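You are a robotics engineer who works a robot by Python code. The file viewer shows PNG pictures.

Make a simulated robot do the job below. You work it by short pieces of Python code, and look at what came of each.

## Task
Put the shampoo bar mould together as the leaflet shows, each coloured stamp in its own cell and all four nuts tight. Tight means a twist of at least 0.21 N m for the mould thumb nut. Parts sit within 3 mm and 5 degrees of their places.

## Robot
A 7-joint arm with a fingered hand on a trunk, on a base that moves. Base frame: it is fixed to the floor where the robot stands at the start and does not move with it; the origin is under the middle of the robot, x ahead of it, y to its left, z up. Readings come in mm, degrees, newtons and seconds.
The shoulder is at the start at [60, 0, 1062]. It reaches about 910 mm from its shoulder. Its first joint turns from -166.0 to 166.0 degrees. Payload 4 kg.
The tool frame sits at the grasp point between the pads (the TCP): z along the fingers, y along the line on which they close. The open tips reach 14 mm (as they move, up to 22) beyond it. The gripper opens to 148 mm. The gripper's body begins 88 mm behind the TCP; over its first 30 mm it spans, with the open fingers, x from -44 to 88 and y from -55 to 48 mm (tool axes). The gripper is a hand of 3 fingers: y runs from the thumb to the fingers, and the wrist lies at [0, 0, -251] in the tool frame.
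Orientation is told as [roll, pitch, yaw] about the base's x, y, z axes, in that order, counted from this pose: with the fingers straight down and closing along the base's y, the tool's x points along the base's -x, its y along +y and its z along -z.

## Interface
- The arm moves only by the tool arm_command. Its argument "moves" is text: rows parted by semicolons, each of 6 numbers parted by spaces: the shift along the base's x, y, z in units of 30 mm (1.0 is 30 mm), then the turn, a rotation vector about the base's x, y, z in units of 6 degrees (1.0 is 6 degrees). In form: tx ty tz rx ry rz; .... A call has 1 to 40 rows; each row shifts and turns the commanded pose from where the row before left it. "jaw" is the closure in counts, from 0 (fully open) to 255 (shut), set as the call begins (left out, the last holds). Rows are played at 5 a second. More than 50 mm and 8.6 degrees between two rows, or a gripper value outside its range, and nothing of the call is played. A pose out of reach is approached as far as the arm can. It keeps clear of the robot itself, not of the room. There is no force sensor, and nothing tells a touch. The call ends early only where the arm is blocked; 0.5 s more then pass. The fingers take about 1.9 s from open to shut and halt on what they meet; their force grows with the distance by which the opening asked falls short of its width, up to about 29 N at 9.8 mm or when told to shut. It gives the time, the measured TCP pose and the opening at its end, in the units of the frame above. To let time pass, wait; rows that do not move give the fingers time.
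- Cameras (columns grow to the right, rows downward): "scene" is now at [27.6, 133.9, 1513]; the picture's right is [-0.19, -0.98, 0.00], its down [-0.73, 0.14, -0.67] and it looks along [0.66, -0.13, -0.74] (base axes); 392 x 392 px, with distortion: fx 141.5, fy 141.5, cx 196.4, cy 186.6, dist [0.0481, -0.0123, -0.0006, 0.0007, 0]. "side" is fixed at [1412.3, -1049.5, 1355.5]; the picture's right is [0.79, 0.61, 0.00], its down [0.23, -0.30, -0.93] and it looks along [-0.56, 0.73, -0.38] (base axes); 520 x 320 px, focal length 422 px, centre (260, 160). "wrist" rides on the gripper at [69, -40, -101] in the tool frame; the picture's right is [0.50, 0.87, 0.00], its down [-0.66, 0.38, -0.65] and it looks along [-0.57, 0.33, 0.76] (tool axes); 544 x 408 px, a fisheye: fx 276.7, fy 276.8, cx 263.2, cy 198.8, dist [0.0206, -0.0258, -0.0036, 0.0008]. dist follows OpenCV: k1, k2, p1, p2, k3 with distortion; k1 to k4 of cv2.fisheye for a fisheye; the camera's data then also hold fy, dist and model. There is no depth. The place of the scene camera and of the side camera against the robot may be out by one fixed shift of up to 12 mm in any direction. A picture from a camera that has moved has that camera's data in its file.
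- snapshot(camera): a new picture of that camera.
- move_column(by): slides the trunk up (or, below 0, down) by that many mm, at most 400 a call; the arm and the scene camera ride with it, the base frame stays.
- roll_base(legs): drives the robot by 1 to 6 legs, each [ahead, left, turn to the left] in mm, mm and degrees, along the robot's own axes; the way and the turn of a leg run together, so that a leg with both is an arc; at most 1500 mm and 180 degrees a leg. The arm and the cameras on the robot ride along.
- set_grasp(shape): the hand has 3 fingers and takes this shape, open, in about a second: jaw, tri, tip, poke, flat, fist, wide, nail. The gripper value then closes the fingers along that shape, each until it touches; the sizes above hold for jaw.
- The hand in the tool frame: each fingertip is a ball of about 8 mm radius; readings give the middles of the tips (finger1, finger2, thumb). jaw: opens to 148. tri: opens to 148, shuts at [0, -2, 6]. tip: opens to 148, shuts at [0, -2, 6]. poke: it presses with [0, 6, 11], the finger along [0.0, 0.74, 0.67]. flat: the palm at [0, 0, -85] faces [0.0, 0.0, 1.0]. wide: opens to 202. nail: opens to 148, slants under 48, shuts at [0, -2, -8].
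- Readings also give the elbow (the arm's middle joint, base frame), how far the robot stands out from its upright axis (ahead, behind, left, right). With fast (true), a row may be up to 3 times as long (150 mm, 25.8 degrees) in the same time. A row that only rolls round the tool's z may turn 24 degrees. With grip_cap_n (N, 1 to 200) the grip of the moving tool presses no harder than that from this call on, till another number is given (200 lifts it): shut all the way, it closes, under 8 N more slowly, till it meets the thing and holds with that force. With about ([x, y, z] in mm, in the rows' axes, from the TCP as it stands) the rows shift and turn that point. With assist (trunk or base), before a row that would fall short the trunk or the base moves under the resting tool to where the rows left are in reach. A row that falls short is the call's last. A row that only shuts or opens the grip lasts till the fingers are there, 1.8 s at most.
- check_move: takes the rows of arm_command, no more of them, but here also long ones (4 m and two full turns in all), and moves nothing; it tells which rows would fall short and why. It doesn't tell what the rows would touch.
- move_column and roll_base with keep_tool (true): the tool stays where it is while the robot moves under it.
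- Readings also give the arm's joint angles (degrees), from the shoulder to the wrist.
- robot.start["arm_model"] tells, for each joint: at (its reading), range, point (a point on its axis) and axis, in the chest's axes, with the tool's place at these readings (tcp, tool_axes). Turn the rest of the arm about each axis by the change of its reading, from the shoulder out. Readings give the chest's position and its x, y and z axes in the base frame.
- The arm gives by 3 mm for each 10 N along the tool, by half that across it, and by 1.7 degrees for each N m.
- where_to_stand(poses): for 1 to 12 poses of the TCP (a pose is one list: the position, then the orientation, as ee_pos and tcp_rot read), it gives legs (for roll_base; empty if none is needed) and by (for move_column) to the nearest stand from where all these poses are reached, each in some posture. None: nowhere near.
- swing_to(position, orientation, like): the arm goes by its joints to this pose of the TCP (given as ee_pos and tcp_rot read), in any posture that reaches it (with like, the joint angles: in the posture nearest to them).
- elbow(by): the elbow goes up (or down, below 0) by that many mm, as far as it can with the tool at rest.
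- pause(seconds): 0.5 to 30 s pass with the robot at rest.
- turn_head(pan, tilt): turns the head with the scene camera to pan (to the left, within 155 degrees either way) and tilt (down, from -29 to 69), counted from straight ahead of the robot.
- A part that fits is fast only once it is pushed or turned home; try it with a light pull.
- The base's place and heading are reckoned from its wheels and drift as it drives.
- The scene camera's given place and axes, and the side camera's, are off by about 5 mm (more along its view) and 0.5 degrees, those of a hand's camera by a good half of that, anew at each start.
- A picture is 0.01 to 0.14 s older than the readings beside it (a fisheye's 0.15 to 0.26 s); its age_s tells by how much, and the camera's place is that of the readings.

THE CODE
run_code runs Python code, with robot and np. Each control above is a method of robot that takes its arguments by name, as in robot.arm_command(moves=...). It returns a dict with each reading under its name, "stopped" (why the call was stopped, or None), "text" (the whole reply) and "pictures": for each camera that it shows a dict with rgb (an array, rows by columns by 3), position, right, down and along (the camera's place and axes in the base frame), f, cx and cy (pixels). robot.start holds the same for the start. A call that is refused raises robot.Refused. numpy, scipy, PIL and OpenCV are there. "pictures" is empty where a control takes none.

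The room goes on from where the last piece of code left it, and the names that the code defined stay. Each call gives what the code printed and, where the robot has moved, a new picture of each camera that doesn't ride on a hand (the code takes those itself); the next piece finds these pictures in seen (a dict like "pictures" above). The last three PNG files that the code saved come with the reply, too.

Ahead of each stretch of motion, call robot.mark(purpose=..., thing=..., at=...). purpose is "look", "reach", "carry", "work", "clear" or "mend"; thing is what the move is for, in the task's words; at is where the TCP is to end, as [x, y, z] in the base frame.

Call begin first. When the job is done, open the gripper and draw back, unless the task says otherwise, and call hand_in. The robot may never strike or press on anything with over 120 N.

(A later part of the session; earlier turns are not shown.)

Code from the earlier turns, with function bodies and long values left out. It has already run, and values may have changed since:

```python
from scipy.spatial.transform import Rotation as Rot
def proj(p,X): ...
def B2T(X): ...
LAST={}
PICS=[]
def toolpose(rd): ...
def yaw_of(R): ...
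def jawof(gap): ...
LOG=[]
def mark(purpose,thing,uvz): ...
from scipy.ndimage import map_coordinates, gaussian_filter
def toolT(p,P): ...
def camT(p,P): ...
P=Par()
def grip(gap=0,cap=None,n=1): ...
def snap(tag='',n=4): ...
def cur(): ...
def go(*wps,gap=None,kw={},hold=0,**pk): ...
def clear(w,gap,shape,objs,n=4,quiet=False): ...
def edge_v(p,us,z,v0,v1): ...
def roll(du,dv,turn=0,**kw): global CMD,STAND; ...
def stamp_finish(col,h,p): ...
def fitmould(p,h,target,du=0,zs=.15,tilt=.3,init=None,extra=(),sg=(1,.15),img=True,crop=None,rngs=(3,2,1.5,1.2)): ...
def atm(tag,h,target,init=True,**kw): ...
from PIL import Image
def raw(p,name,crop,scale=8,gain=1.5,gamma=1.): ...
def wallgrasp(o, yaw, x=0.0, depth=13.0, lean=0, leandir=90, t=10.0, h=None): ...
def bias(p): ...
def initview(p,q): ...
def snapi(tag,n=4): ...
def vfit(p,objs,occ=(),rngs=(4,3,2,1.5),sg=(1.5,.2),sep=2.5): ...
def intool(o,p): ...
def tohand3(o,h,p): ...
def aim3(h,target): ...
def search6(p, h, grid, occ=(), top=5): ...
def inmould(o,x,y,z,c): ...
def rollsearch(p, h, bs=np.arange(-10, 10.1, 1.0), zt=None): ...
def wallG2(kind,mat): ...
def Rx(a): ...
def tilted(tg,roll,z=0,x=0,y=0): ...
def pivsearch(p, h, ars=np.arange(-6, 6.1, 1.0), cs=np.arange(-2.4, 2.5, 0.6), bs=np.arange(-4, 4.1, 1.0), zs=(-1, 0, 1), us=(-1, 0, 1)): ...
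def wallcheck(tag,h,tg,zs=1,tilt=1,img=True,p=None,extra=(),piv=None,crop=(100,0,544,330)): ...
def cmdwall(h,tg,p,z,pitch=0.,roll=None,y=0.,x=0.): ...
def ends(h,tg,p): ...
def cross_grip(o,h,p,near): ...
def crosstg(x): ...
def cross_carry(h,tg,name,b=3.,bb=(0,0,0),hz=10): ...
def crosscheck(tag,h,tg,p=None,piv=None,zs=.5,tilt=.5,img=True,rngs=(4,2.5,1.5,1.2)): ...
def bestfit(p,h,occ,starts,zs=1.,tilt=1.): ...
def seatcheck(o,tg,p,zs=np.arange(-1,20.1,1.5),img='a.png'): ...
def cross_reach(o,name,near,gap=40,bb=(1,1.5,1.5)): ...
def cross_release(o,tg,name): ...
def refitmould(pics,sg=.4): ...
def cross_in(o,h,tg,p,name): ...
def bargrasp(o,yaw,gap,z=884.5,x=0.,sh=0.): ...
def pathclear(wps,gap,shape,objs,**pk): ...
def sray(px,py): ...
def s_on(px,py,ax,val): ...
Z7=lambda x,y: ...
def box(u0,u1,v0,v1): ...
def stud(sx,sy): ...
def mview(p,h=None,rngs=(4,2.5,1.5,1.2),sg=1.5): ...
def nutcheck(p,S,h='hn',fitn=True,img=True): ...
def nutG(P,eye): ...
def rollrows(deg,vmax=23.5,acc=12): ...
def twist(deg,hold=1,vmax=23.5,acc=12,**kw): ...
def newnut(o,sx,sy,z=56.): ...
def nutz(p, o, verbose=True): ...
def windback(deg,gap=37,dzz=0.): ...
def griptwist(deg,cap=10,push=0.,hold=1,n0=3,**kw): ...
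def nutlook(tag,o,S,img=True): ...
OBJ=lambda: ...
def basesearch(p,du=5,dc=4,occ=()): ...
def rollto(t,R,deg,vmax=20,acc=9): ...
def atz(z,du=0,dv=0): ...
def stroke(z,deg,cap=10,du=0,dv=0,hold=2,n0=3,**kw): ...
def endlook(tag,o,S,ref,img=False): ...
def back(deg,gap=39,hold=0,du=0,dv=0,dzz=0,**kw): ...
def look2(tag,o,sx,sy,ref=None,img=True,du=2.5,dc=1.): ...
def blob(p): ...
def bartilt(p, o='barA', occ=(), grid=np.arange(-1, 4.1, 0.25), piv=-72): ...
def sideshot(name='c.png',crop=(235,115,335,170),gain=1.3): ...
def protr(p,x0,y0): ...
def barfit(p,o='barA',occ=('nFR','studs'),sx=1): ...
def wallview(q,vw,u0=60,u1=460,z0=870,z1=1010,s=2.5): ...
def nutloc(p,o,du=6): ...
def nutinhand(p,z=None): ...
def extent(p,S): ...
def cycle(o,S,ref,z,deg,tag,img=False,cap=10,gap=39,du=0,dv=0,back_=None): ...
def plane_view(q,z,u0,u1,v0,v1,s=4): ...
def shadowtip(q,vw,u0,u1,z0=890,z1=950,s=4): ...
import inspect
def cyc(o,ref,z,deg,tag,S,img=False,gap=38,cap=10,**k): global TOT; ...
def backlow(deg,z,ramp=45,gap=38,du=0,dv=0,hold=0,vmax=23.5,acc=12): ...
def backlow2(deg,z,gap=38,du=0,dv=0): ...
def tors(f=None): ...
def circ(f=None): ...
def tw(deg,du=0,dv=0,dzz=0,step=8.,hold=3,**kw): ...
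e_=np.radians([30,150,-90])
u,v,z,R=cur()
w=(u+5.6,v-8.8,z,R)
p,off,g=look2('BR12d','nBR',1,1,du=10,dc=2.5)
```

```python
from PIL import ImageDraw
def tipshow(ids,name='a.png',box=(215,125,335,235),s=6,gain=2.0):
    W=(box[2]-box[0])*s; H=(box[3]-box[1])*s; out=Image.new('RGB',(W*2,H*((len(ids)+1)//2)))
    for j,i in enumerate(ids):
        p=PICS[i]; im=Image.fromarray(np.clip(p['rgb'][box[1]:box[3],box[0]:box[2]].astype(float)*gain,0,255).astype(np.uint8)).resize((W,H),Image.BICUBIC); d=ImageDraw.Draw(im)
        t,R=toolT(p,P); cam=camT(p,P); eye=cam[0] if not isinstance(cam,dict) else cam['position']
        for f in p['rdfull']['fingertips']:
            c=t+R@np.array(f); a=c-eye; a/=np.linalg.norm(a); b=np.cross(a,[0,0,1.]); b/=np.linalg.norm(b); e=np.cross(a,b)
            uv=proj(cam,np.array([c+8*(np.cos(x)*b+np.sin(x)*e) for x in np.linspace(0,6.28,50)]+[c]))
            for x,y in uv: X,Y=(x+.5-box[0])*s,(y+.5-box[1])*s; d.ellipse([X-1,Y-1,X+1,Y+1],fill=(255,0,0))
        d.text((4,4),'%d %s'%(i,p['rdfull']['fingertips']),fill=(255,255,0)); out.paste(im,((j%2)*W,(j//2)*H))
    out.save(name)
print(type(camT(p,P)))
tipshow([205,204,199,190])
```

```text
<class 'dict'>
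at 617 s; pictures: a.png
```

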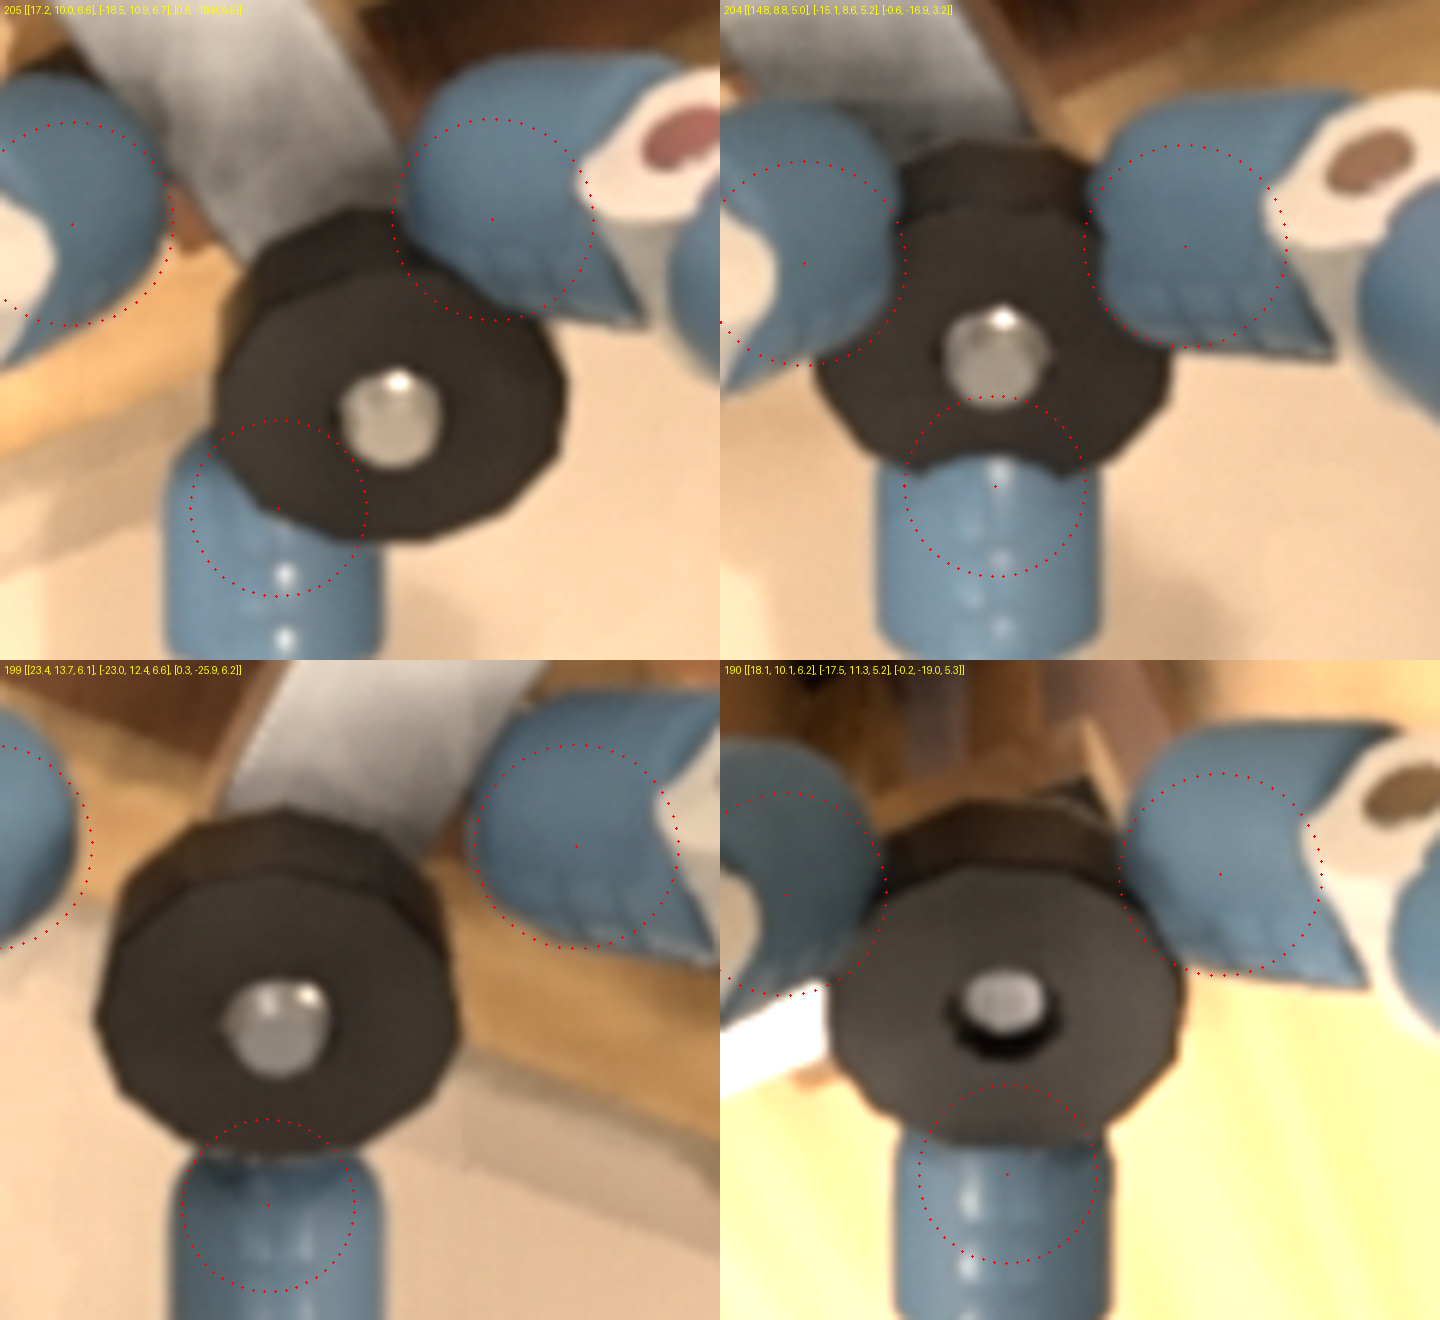

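```python
for p_ in PICS[150:]:
    r=p_['rdfull']; f=np.array(r['fingertips']); print(p_['id'],p_.get('tag'),'t%.0f'%r['t'],B2T(p_['cmd'][0]).round(1),'y%.0f'%yaw_of(p_['cmd'][1]),np.linalg.norm(f[:,:2],axis=1).round(1),r['finger_gap'])
print(robot.start['text'][:3000])
```

```text
150 nut 13mm t378 [352.1 309.2 969.7] y-77 [20.5 19.3 19.7] 26.3
151 nut 15.5mm t378 [352.  309.1 967.2] y-77 [20.5 19.3 19.7] 26.3
152 after stroke 1 t381 [352.  309.1 967.2] y93 [19.7 20.4 19.7] 26.9
153 free 1 t384 [352.  309.1 968.2] y-70 [26.9 26.1 25.8] 37.2
154 stroke 2 t389 [352.  309.1 970. ] y80 [20.8 20.9 20.8] 27.3
155 stroke 3 t398 [352.  309.1 969.3] y80 [19.4 19.  19.4] 24.7
156 stroke 4 t405 [352.  309.1 968.7] y80 [20.3 20.2 20. ] 26.3
157 stroke 5 t414 [352.  309.1 968.1] y80 [19.8 20.5 19.9] 25.0
158 stroke 6 t422 [352.  309.1 967.5] y80 [19.1 20.7 19.7] 24.7
159 stroke 7 t430 [352.  309.1 967. ] y80 [22.8 14.5 20.6] 25.6
160 free t435 [357.3 309.9 968. ] y-68 [28.3 29.1 28.9] 41.4
161 stroke 8a t438 [357.3 310.5 968.2] y-168 [19.4 20.7 19.5] 26.6
162 stroke 8b t440 [357.3 310.5 968.2] y136 [19.4 20.7 19.5] 26.7
163 stroke 8c t442 [357.3 310.5 968.2] y80 [18.3 20.6 19.5] 27.3
164 backed off t445 [357.3 310.5 968.2] y-95 [22.7 17.5 21.2] 26.7
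165 released t447 [357.3 310.5 968.2] y-95 [28.8 28.6 28.2] 42.3
166 bar pressed t451 [357.1 419.3 964. ] y-150 [27.  28.6 28.2] 43.3
167 bar dragged t453 [354.7 422.3 968.5] y-150 [34.6 28.6 28.2] 43.0
168 bar dropped t454 [354.7 422.3 968.5] y-150 [28.7 28.6 28.2] 42.7
169 over nut3 t457 [705.3 421.1 922. ] y-120 [27.7 28.  28. ] 39.9
170 nut3 gripped t459 [704.6 421.3 898.9] y-120 [21.1 19.6 19.9] 25.1
171 nut3 lifted t461 [700.6 418.3 918.9] y-120 [21.1 19.6 19.9] 25.3
172 nut over FL stud t465 [161.  308.6 990. ] y-78 [21.1 19.6 19. ] 25.3
173 FL on stud t467 [161.6 308.  978.5] y-78 [21.1 19.6 19. ] 25.6
174 FL at thread t468 [161.4 308.1 971.2] y-78 [21.1 19.6 19.1] 25.7
175 FL stroke 1 t471 [161.4 308.1 971.2] y102 [21.1 19.1 19.6] 26.2
176 FL stroke 2 t478 [161.4 308.1 970.2] y102 [19.  20.4 20.6] 26.8
177 FL stroke 3 t486 [161.4 308.1 969.6] y102 [18.9 21.3 18.6] 25.3
178 FL stroke 4 t493 [160.3 307.5 969.2] y102 [19.1 20.4 19.8] 24.4
179 FL stroke 5 t501 [160.3 307.5 968.8] y102 [20.3 19.7 19.7] 24.7
180 FL stroke 6 t509 [160.  307.5 968.7] y102 [19.9 20.3 21.6] 26.9
181 FL stroke 7 t517 [160.  307.5 968.7] y102 [18.8 21.3 20.5] 27.0
182 mould pulled t519 [139.5 289.  967.9] y102 [18.8 18.3 21.6] 27.1
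183 mould pulled 2 t521 [133.5 282.4 967.9] y102 [20.  17.7 21.6] 26.9
184 over nut2 t527 [551.8 434.7 922. ] y-120 [27.8 28.2 28. ] 39.7
185 nut2 gripped t529 [552.6 434.  898.4] y-120 [19.6 21.1 20.1] 24.6
186 nut over BR stud t534 [335.3 476.7 988.6] y5 [20.  20.6 19.6] 26.8
187 BR at tip t536 [333.3 475.2 983.1] y5 [20.  20.6 19.6] 26.8
188 BR on stud t537 [333.2 475.3 976.1] y5 [20.  20.6 19.6] 26.8
189 BR at thread t538 [333.4 474.8 969.3] y5 [20.  20.6 19.6] 27.4
190 BR1 t540 [333.4 474.8 969.3] y-145 [20.7 20.8 19. ] 27.0
191 BR2 t548 [333.8 474.8 969.8] y-145 [18.8 19.4 19.6] 24.1
192 BR3 t556 [333.8 474.8 969.6] y-145 [20.3 20.  20. ] 24.8
193 BR4 t564 [333.8 474.8 969.5] y-145 [19.7 19.4 21.2] 25.5
194 BR5 t572 [333.8 474.8 969.5] y-145 [19.4 20.1 20.7] 24.3
195 BR6 t580 [333.8 474.8 969.5] y-145 [20.  19.8 20.3] 24.4
196 BR7 t588 [333.8 474.8 969.4] y-145 [20.  20.6 20.1] 24.9
197 BR8 t595 [333.8 474.8 966.9] y-58 [17.4 19.2 17.4] 25.2
198 BR9 t601 [334.5 475.5 966. ] y-58 [18.6 16.3 14.8] 19.8
199 BR10o t604 [334.2 475.5 964. ] y-5 [27.1 26.1 25.9] 38.0
200 BR10g t606 [334.2 475.5 964. ] y-5 [18.3 17.2 16.2] 16.8
201 BR10 t608 [334.2 475.5 964. ] y-35 [19.  15.9 14.9] 16.9
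202 BR11 t610 [335.7 475.8 964. ] y-58 [21.4  9.1  9. ] 15.7
203 BR11o t613 [335.7 475.8 964. ] y-58 [28.7 29.7 27.6] 42.5
204 BR12g t615 [329.3 481.3 964.3] y-58 [17.2 17.4 16.9] 23.7
205 BR12d t617 [334.9 472.5 964.3] y-58 [19.9 21.5 18.9] 21.5
t: 0.0
ee_pos: [211.2, -255.1, 1181.1]
tcp_rot: [0.0, 0.0, 0.0]
finger_gap: 148.1
shape: jaw
fingertips: [[71.8, 40.6, 6.2], [-71.5, 40.9, 5.7], [-0.1, -82.0, 5.9]]
joint angles: [24.6, -12.6, -28.0, 101.5, -5.9, 89.6, -142.0]
elbow: [11.3, 0.3, 1399.4]
trunk travel left (down, up): [-497.0, 93.0]
robot x, y, heading: [2.9, 4.4, 0.1]
stands out: [294.0, 285.0, 324.0, 346.0]
chest position: [-0.9, 0.8, 1060.6]
chest axes: [[1.0, 0.0, 0.0], [0.0, 1.0, 0.0], [0.0, 0.0, 1.0]]
head pan, tilt: [-11.0, 47.9]
at 617 s; pictures: none, as the robot has not moved
```

```python
tipshow([181,183,162,163],name='a.png')
tipshow([159,164,185,186],name='b.png')
```

```text
at 617 s; pictures: a.png, b.png
```

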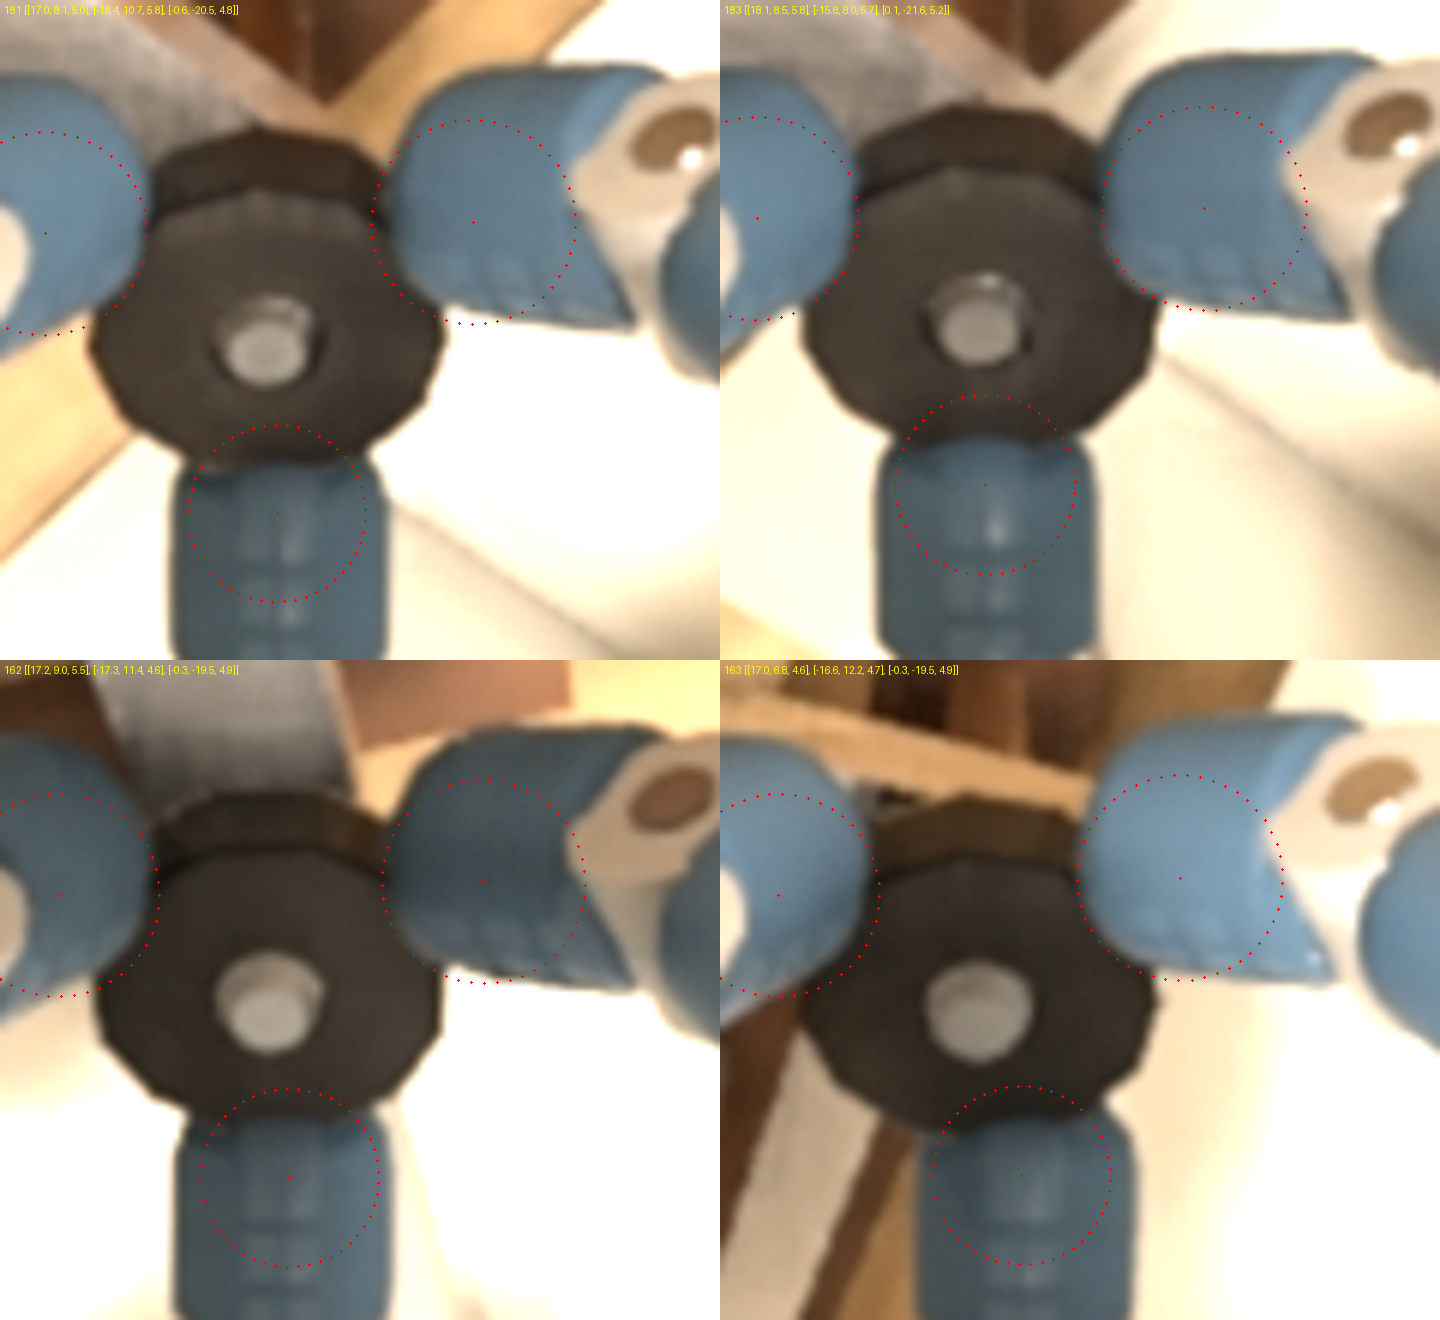

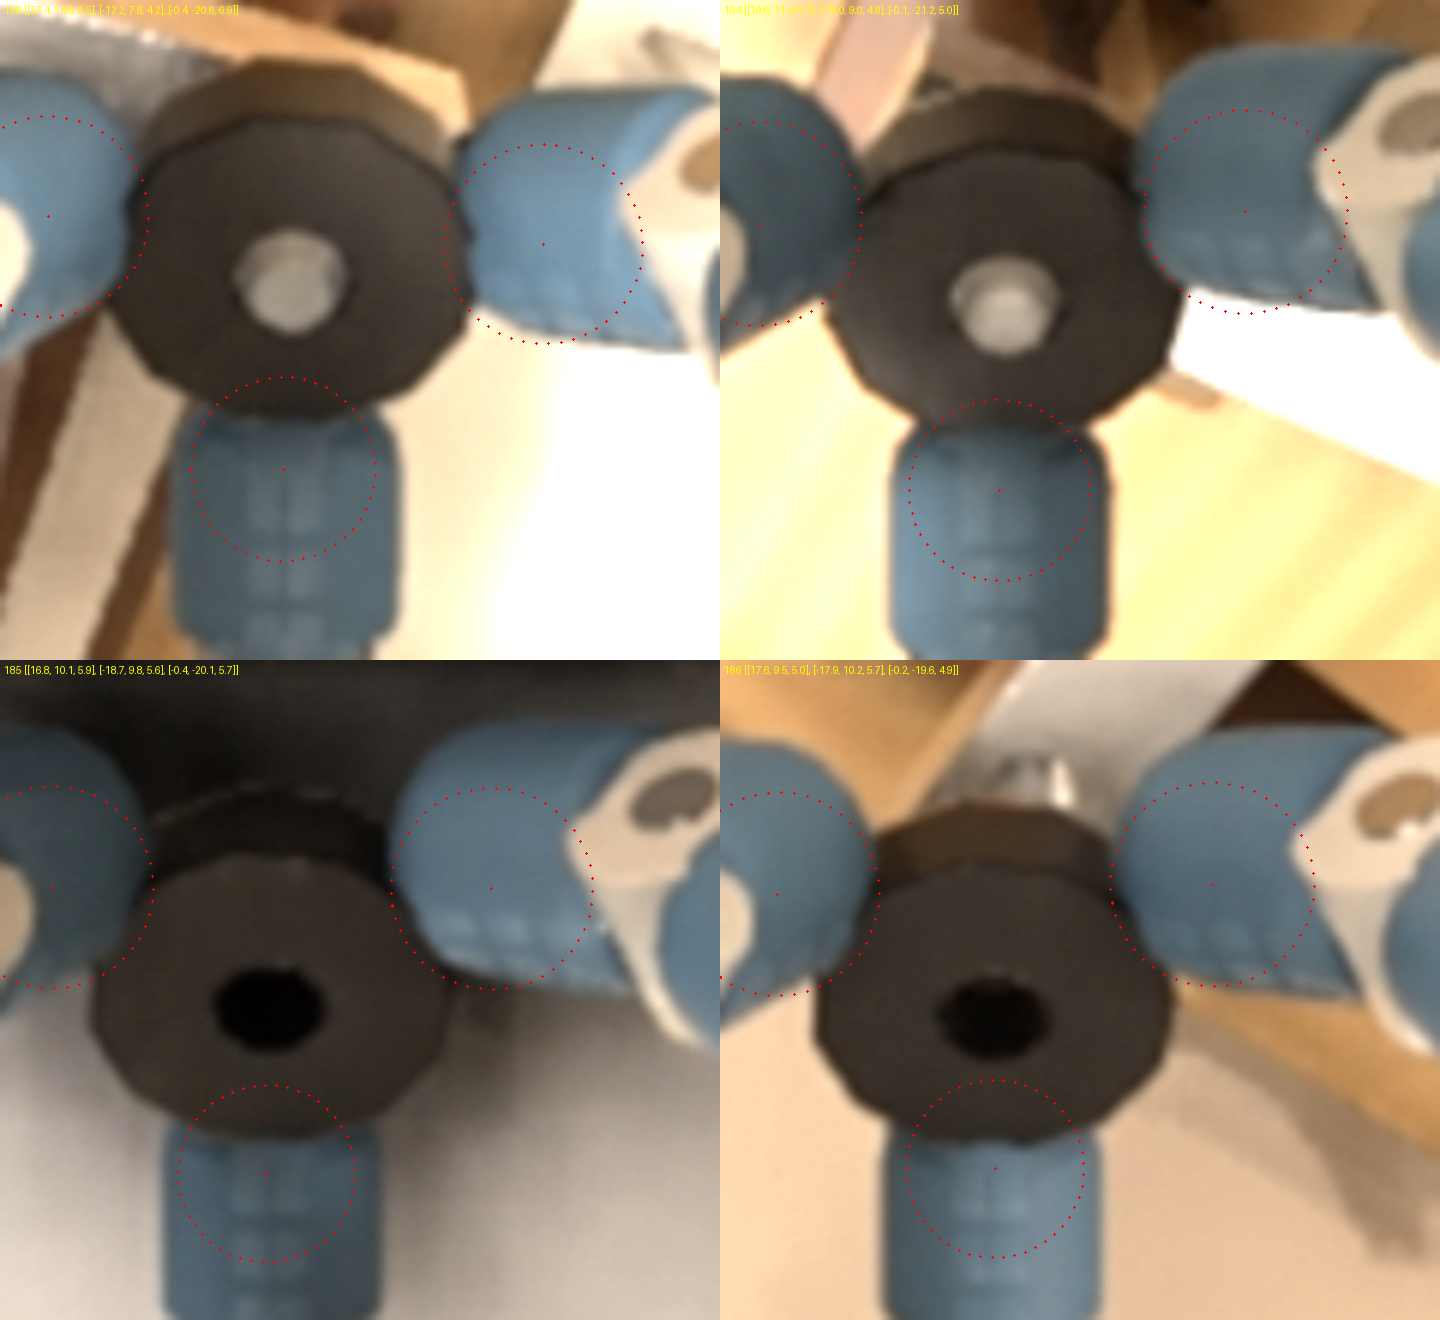

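```python
grip(38,n=2)
pr=snap('BR12r')
print(circ())
u,v,z,R=cur(); w=(329.3,481.6,965.3,R)
mark('mend','thumb nut 3 (back right): regrip',w[:3])
go(w,hold=0,vmax=8,acc=5)
grip(0,10,n=3)
p,off,g=look2('BR13g','nBR',1,1); print(circ(),extent(p,stud(1,1)),stud(1,1))
tipshow([205,pr['id'],204,p['id']],name='b.png')
```

```text
t 618.3 cmd [334.9 472.5 964.3] yaw -58.0 err [-0.6 -0.7  0.5] [-0.02  0.22  0.1 ] gap 37.0 q [2.6, 66.7, -25.3, 39.0, 23.8, 77.6, -34.0]  
   tips [[22.9, 13.0, 5.8], [-24.5, 12.3, 6.3], [-0.1, -27.4, 6.1]]
  pic 206 BR12r n 5 track err [ 0.3 -0.8  0.6] [-0.05  0.2   0.1 ]
centre [-0.6 -0.4] r 27.0 turn [-0.4  2.1  1.1] lateral [-0.2  1.6 -0.1]
t 619.2 cmd [329.3 481.6 965.3] yaw -58.0 err [ 1.1 -1.5  0.4] [-0.11  0.17 -0.  ] gap 36.9 q [4.1, 70.7, -25.0, 30.3, 23.9, 81.8, -31.8]  
t 620.6 cmd [329.3 481.6 965.3] yaw -58.0 err [-0.3 -1.5  1.9] [-0.02  0.22  0.1 ] gap 19.2 q [4.2, 70.9, -25.0, 29.6, 23.9, 82.2, -31.7]  
   tips [[14.4, 8.5, 4.9], [-13.7, 7.8, 4.9], [-0.4, -15.8, 5.9]]
  pic 207 BR13g n 5 track err [ 0.7 -1.1  1.9] [-0.09  0.19  0.08]
   base [234.65 382.95   1.65] score 0.55
   nBR pic 207: gap to bar 0.08  c 22.4  in-hand c -9.7  z in hand -16.68 score 0.63
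   tcp-stud [ 0.45 -0.92] z 966.52 [[14.4, 8.5, 4.9], [-13.7, 7.8, 4.9], [-0.4, -15.8, 5.9]]
centre [0.5 0.3] r 16.1 turn [ 0.7  2.2 -3.4] lateral [ 0.2  0.1 -0.4] (np.float64(15.71), -0.6) [330.85 480.55 899.52]
at 621 s; pictures: scene, side, a.png, b.png
```

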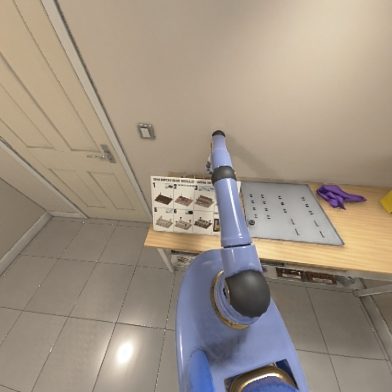

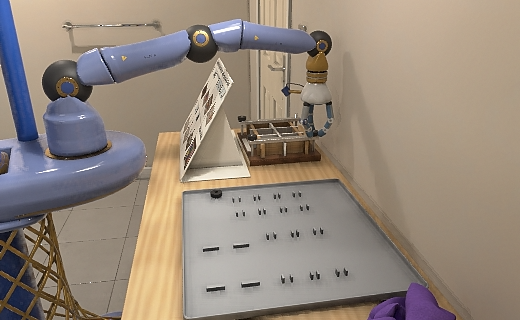

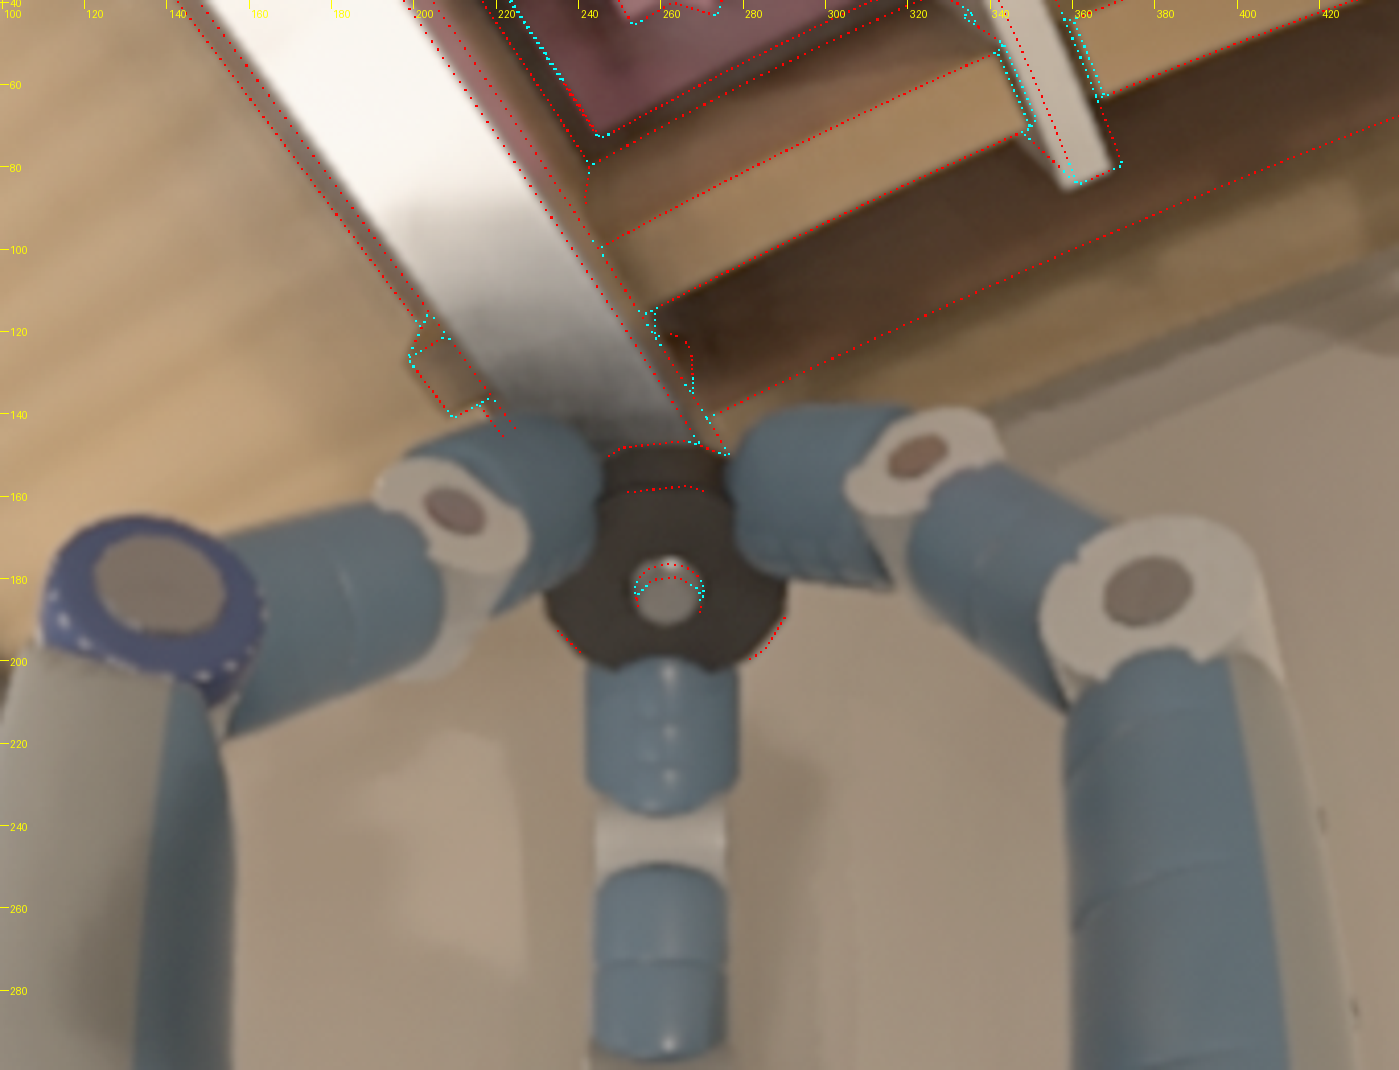

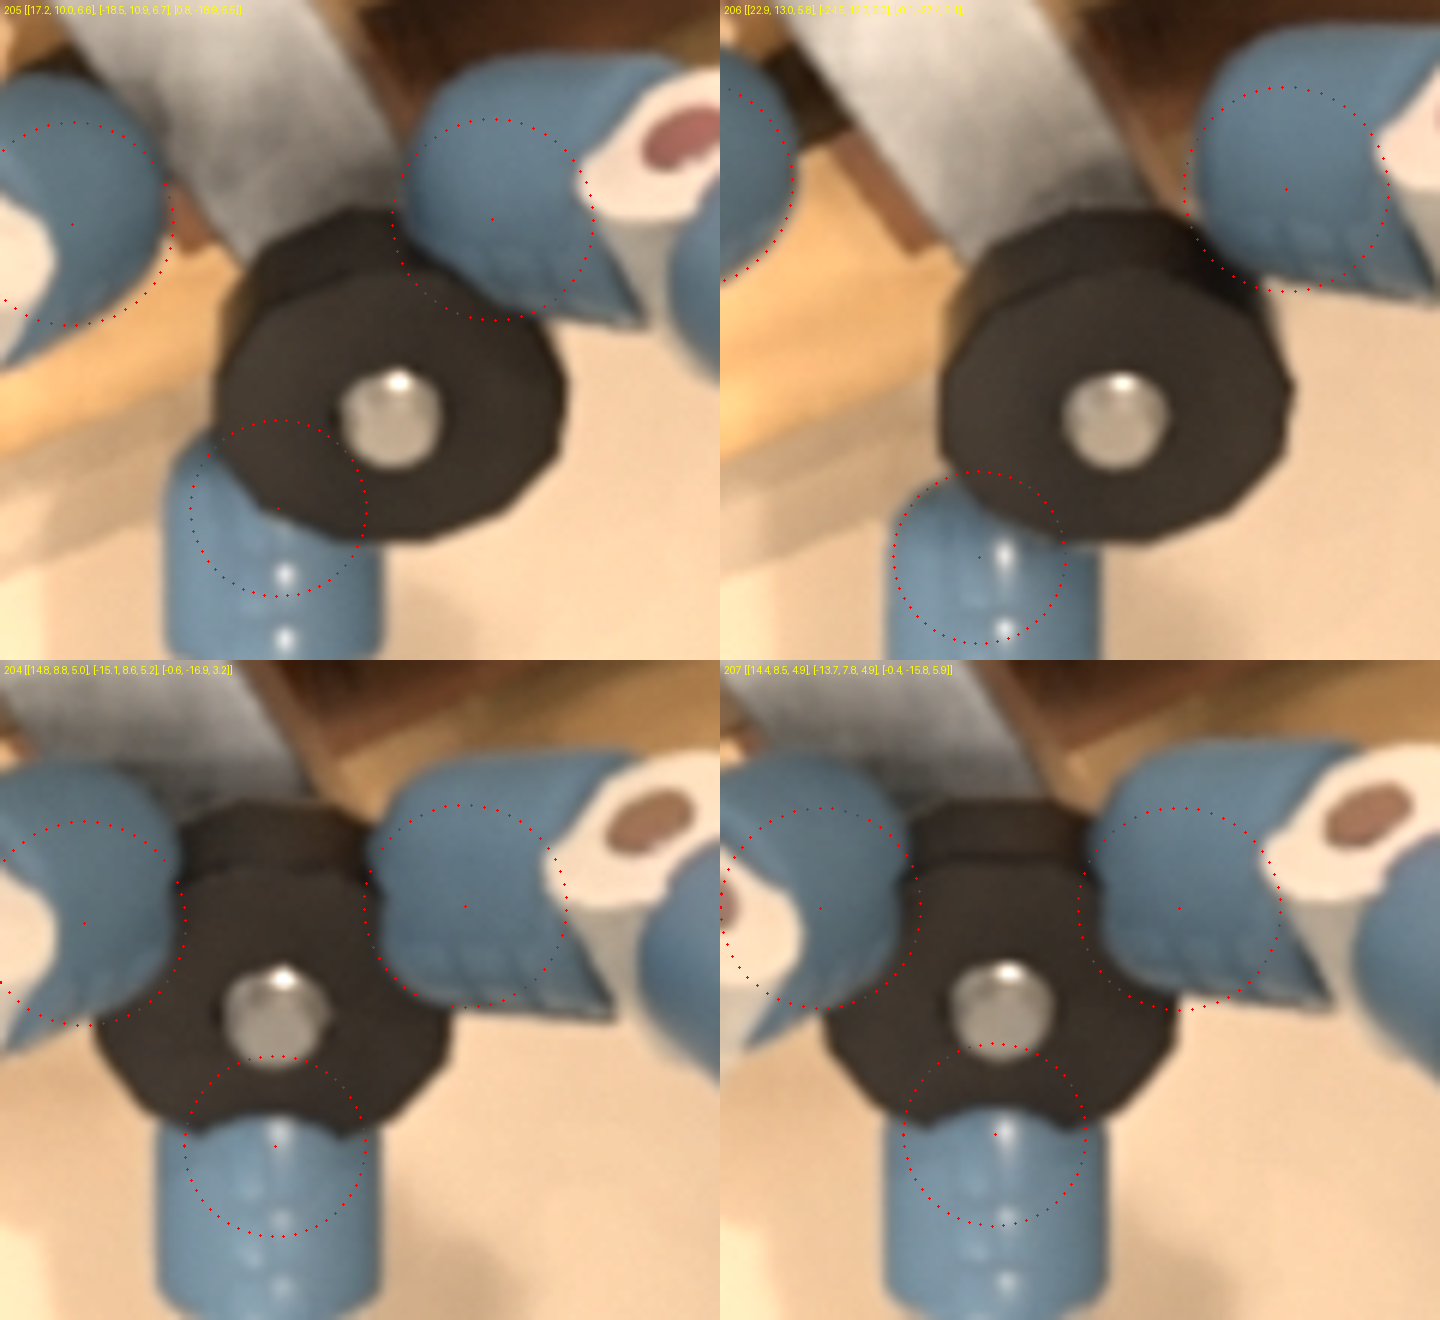

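```python
def nutrect(i,o='nBR',zt=13.8,half=22,s=11,gain=2.6,gam=.8):
    # top view of the plane of the nut's top face, in table axes
    p=PICS[i]; cam=camT(p,P); t,R=toolT(p,P)
    g=p['rgb'].astype(float); 
    zz=899.5+50.25+zt
    # find the centre by the stud's tip: back-project the brightest round blob near the model
    c=CEN.get(i)
    xs=np.arange(-half*s,half*s)/s; X,Y=np.meshgrid(xs,-xs); W=np.stack([c[0]+X,c[1]+Y,np.full_like(X,zz)],-1).reshape(-1,3); uv=proj(cam,W)
    im=np.stack([map_coordinates(g[...,k],[uv[:,1],uv[:,0]],order=3) for k in range(3)],-1).reshape(len(xs),len(xs),3)
    im=Image.fromarray((np.clip(im*gain/255,0,1)**gam*255).astype(np.uint8)); d=ImageDraw.Draw(im); d.text((4,4),str(i),fill=(255,0,0))
    for a in range(0,360,30):
        x,y=half*s+17*s*np.cos(np.radians(a)),half*s-17*s*np.sin(np.radians(a)); d.ellipse([x-2,y-2,x+2,y+2],fill=(255,0,0))
    return im
def backp(i,px,z):
    from scipy.optimize import least_squares
    cam=camT(PICS[i],P); t=toolT(PICS[i],P)[0]
    return least_squares(lambda x:proj(cam,np.array([[x[0],x[1],z]]))[0]-px,t[:2]).x
ctr={196:(260.5,181),197:(259.3,182.5),198:(264.6,181),199:(260.7,185),200:(263.3,183),201:(264.7,182.7),203:(279.2,186.5),204:(260.3,183.3),205:(279.7,193),206:(280.3,193),207:(261.3,182.3),202:(281.3,186)}
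CEN={i:backp(i,np.array(v),963.55) for i,v in ctr.items()}
ids=[196,197,198,199,200,201,202,203,204,205,206,207]
out=Image.new('RGB',(484*3,484*2)); out2=Image.new('RGB',(484*3,484*2))
for j,i in enumerate(ids): (out if j<6 else out2).paste(nutrect(i),((j%3)*484,(j%6//3)*484))
out.save('a.png'); out2.save('b.png')
```

```text
at 621 s; pictures: a.png, b.png
```

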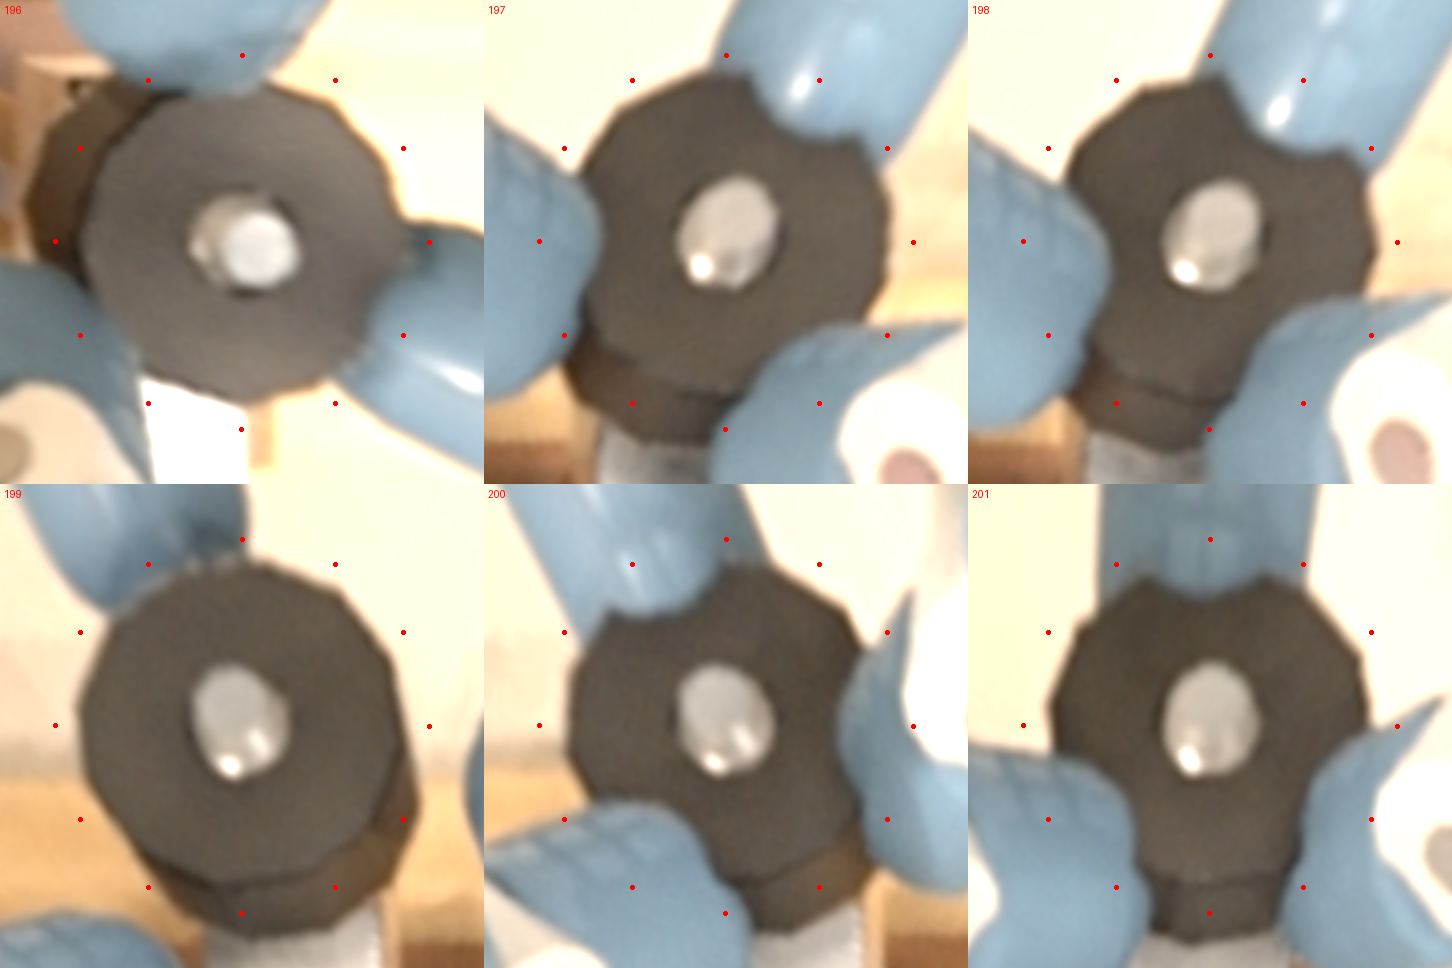

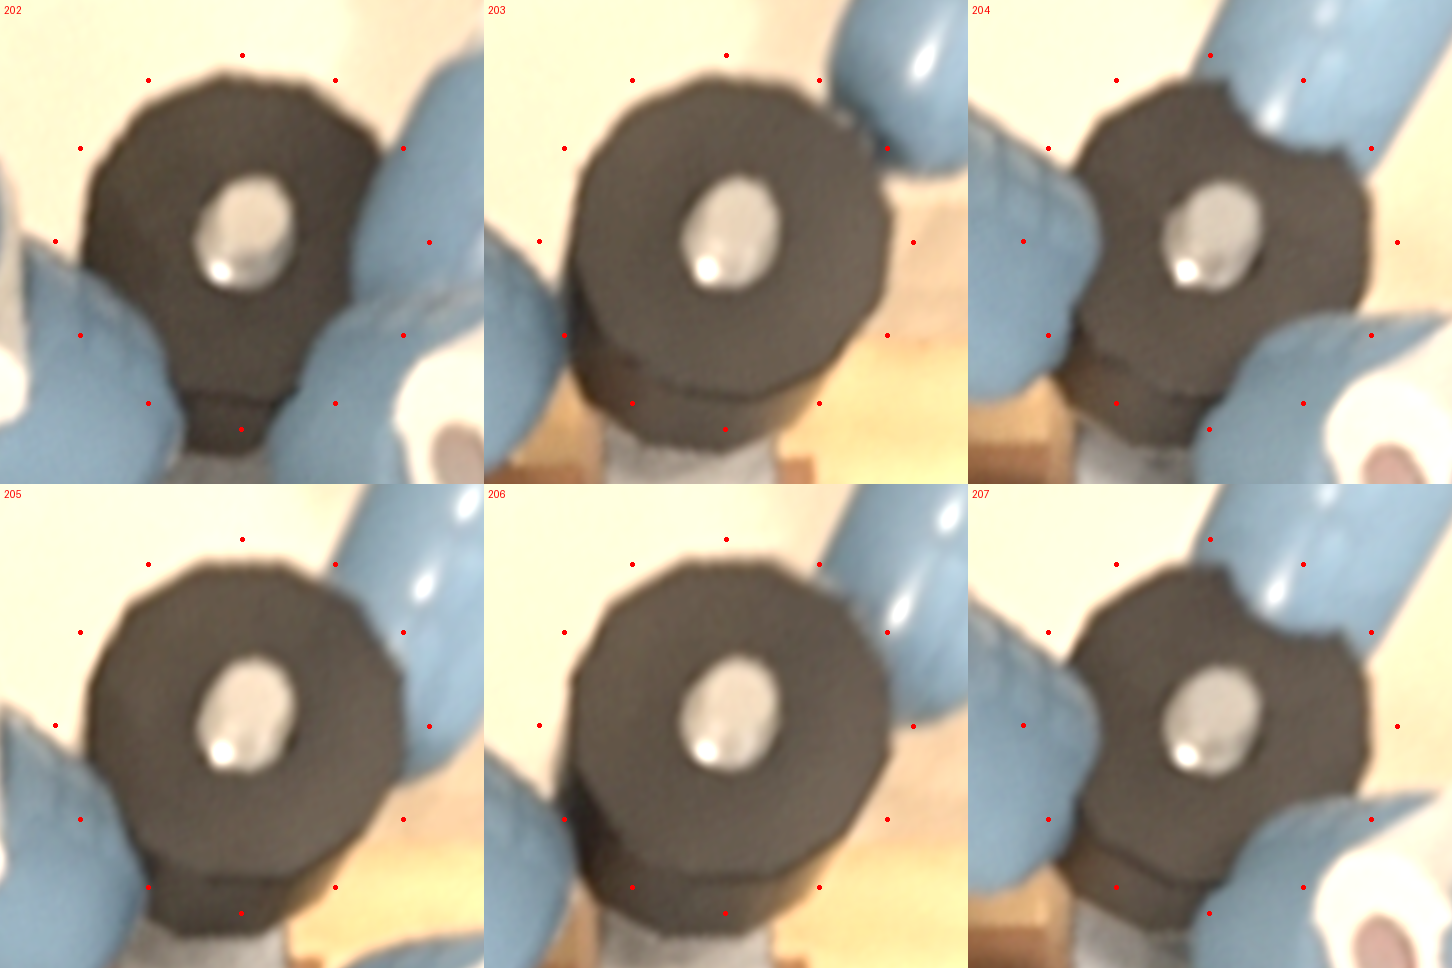

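```python
def side2(ids,box=(120,0,544,150),s=3,gain=1.6,name='a.png'):
    W=(box[2]-box[0])*s; H=(box[3]-box[1])*s; out=Image.new('RGB',(W,H*len(ids)))
    for j,i in enumerate(ids):
        im=Image.fromarray(np.clip(PICS[i]['rgb'][box[1]:box[3],box[0]:box[2]].astype(float)*gain,0,255).astype(np.uint8)).resize((W,H),Image.BICUBIC); ImageDraw.Draw(im).text((4,4),str(i),fill=(255,0,0)); out.paste(im,(0,j*H))
    out.save(name)
side2([197,198,207])
acc=sideshot('b.png',crop=(230,105,345,170))
```

```text
at 621 s; pictures: a.png, b.png
```

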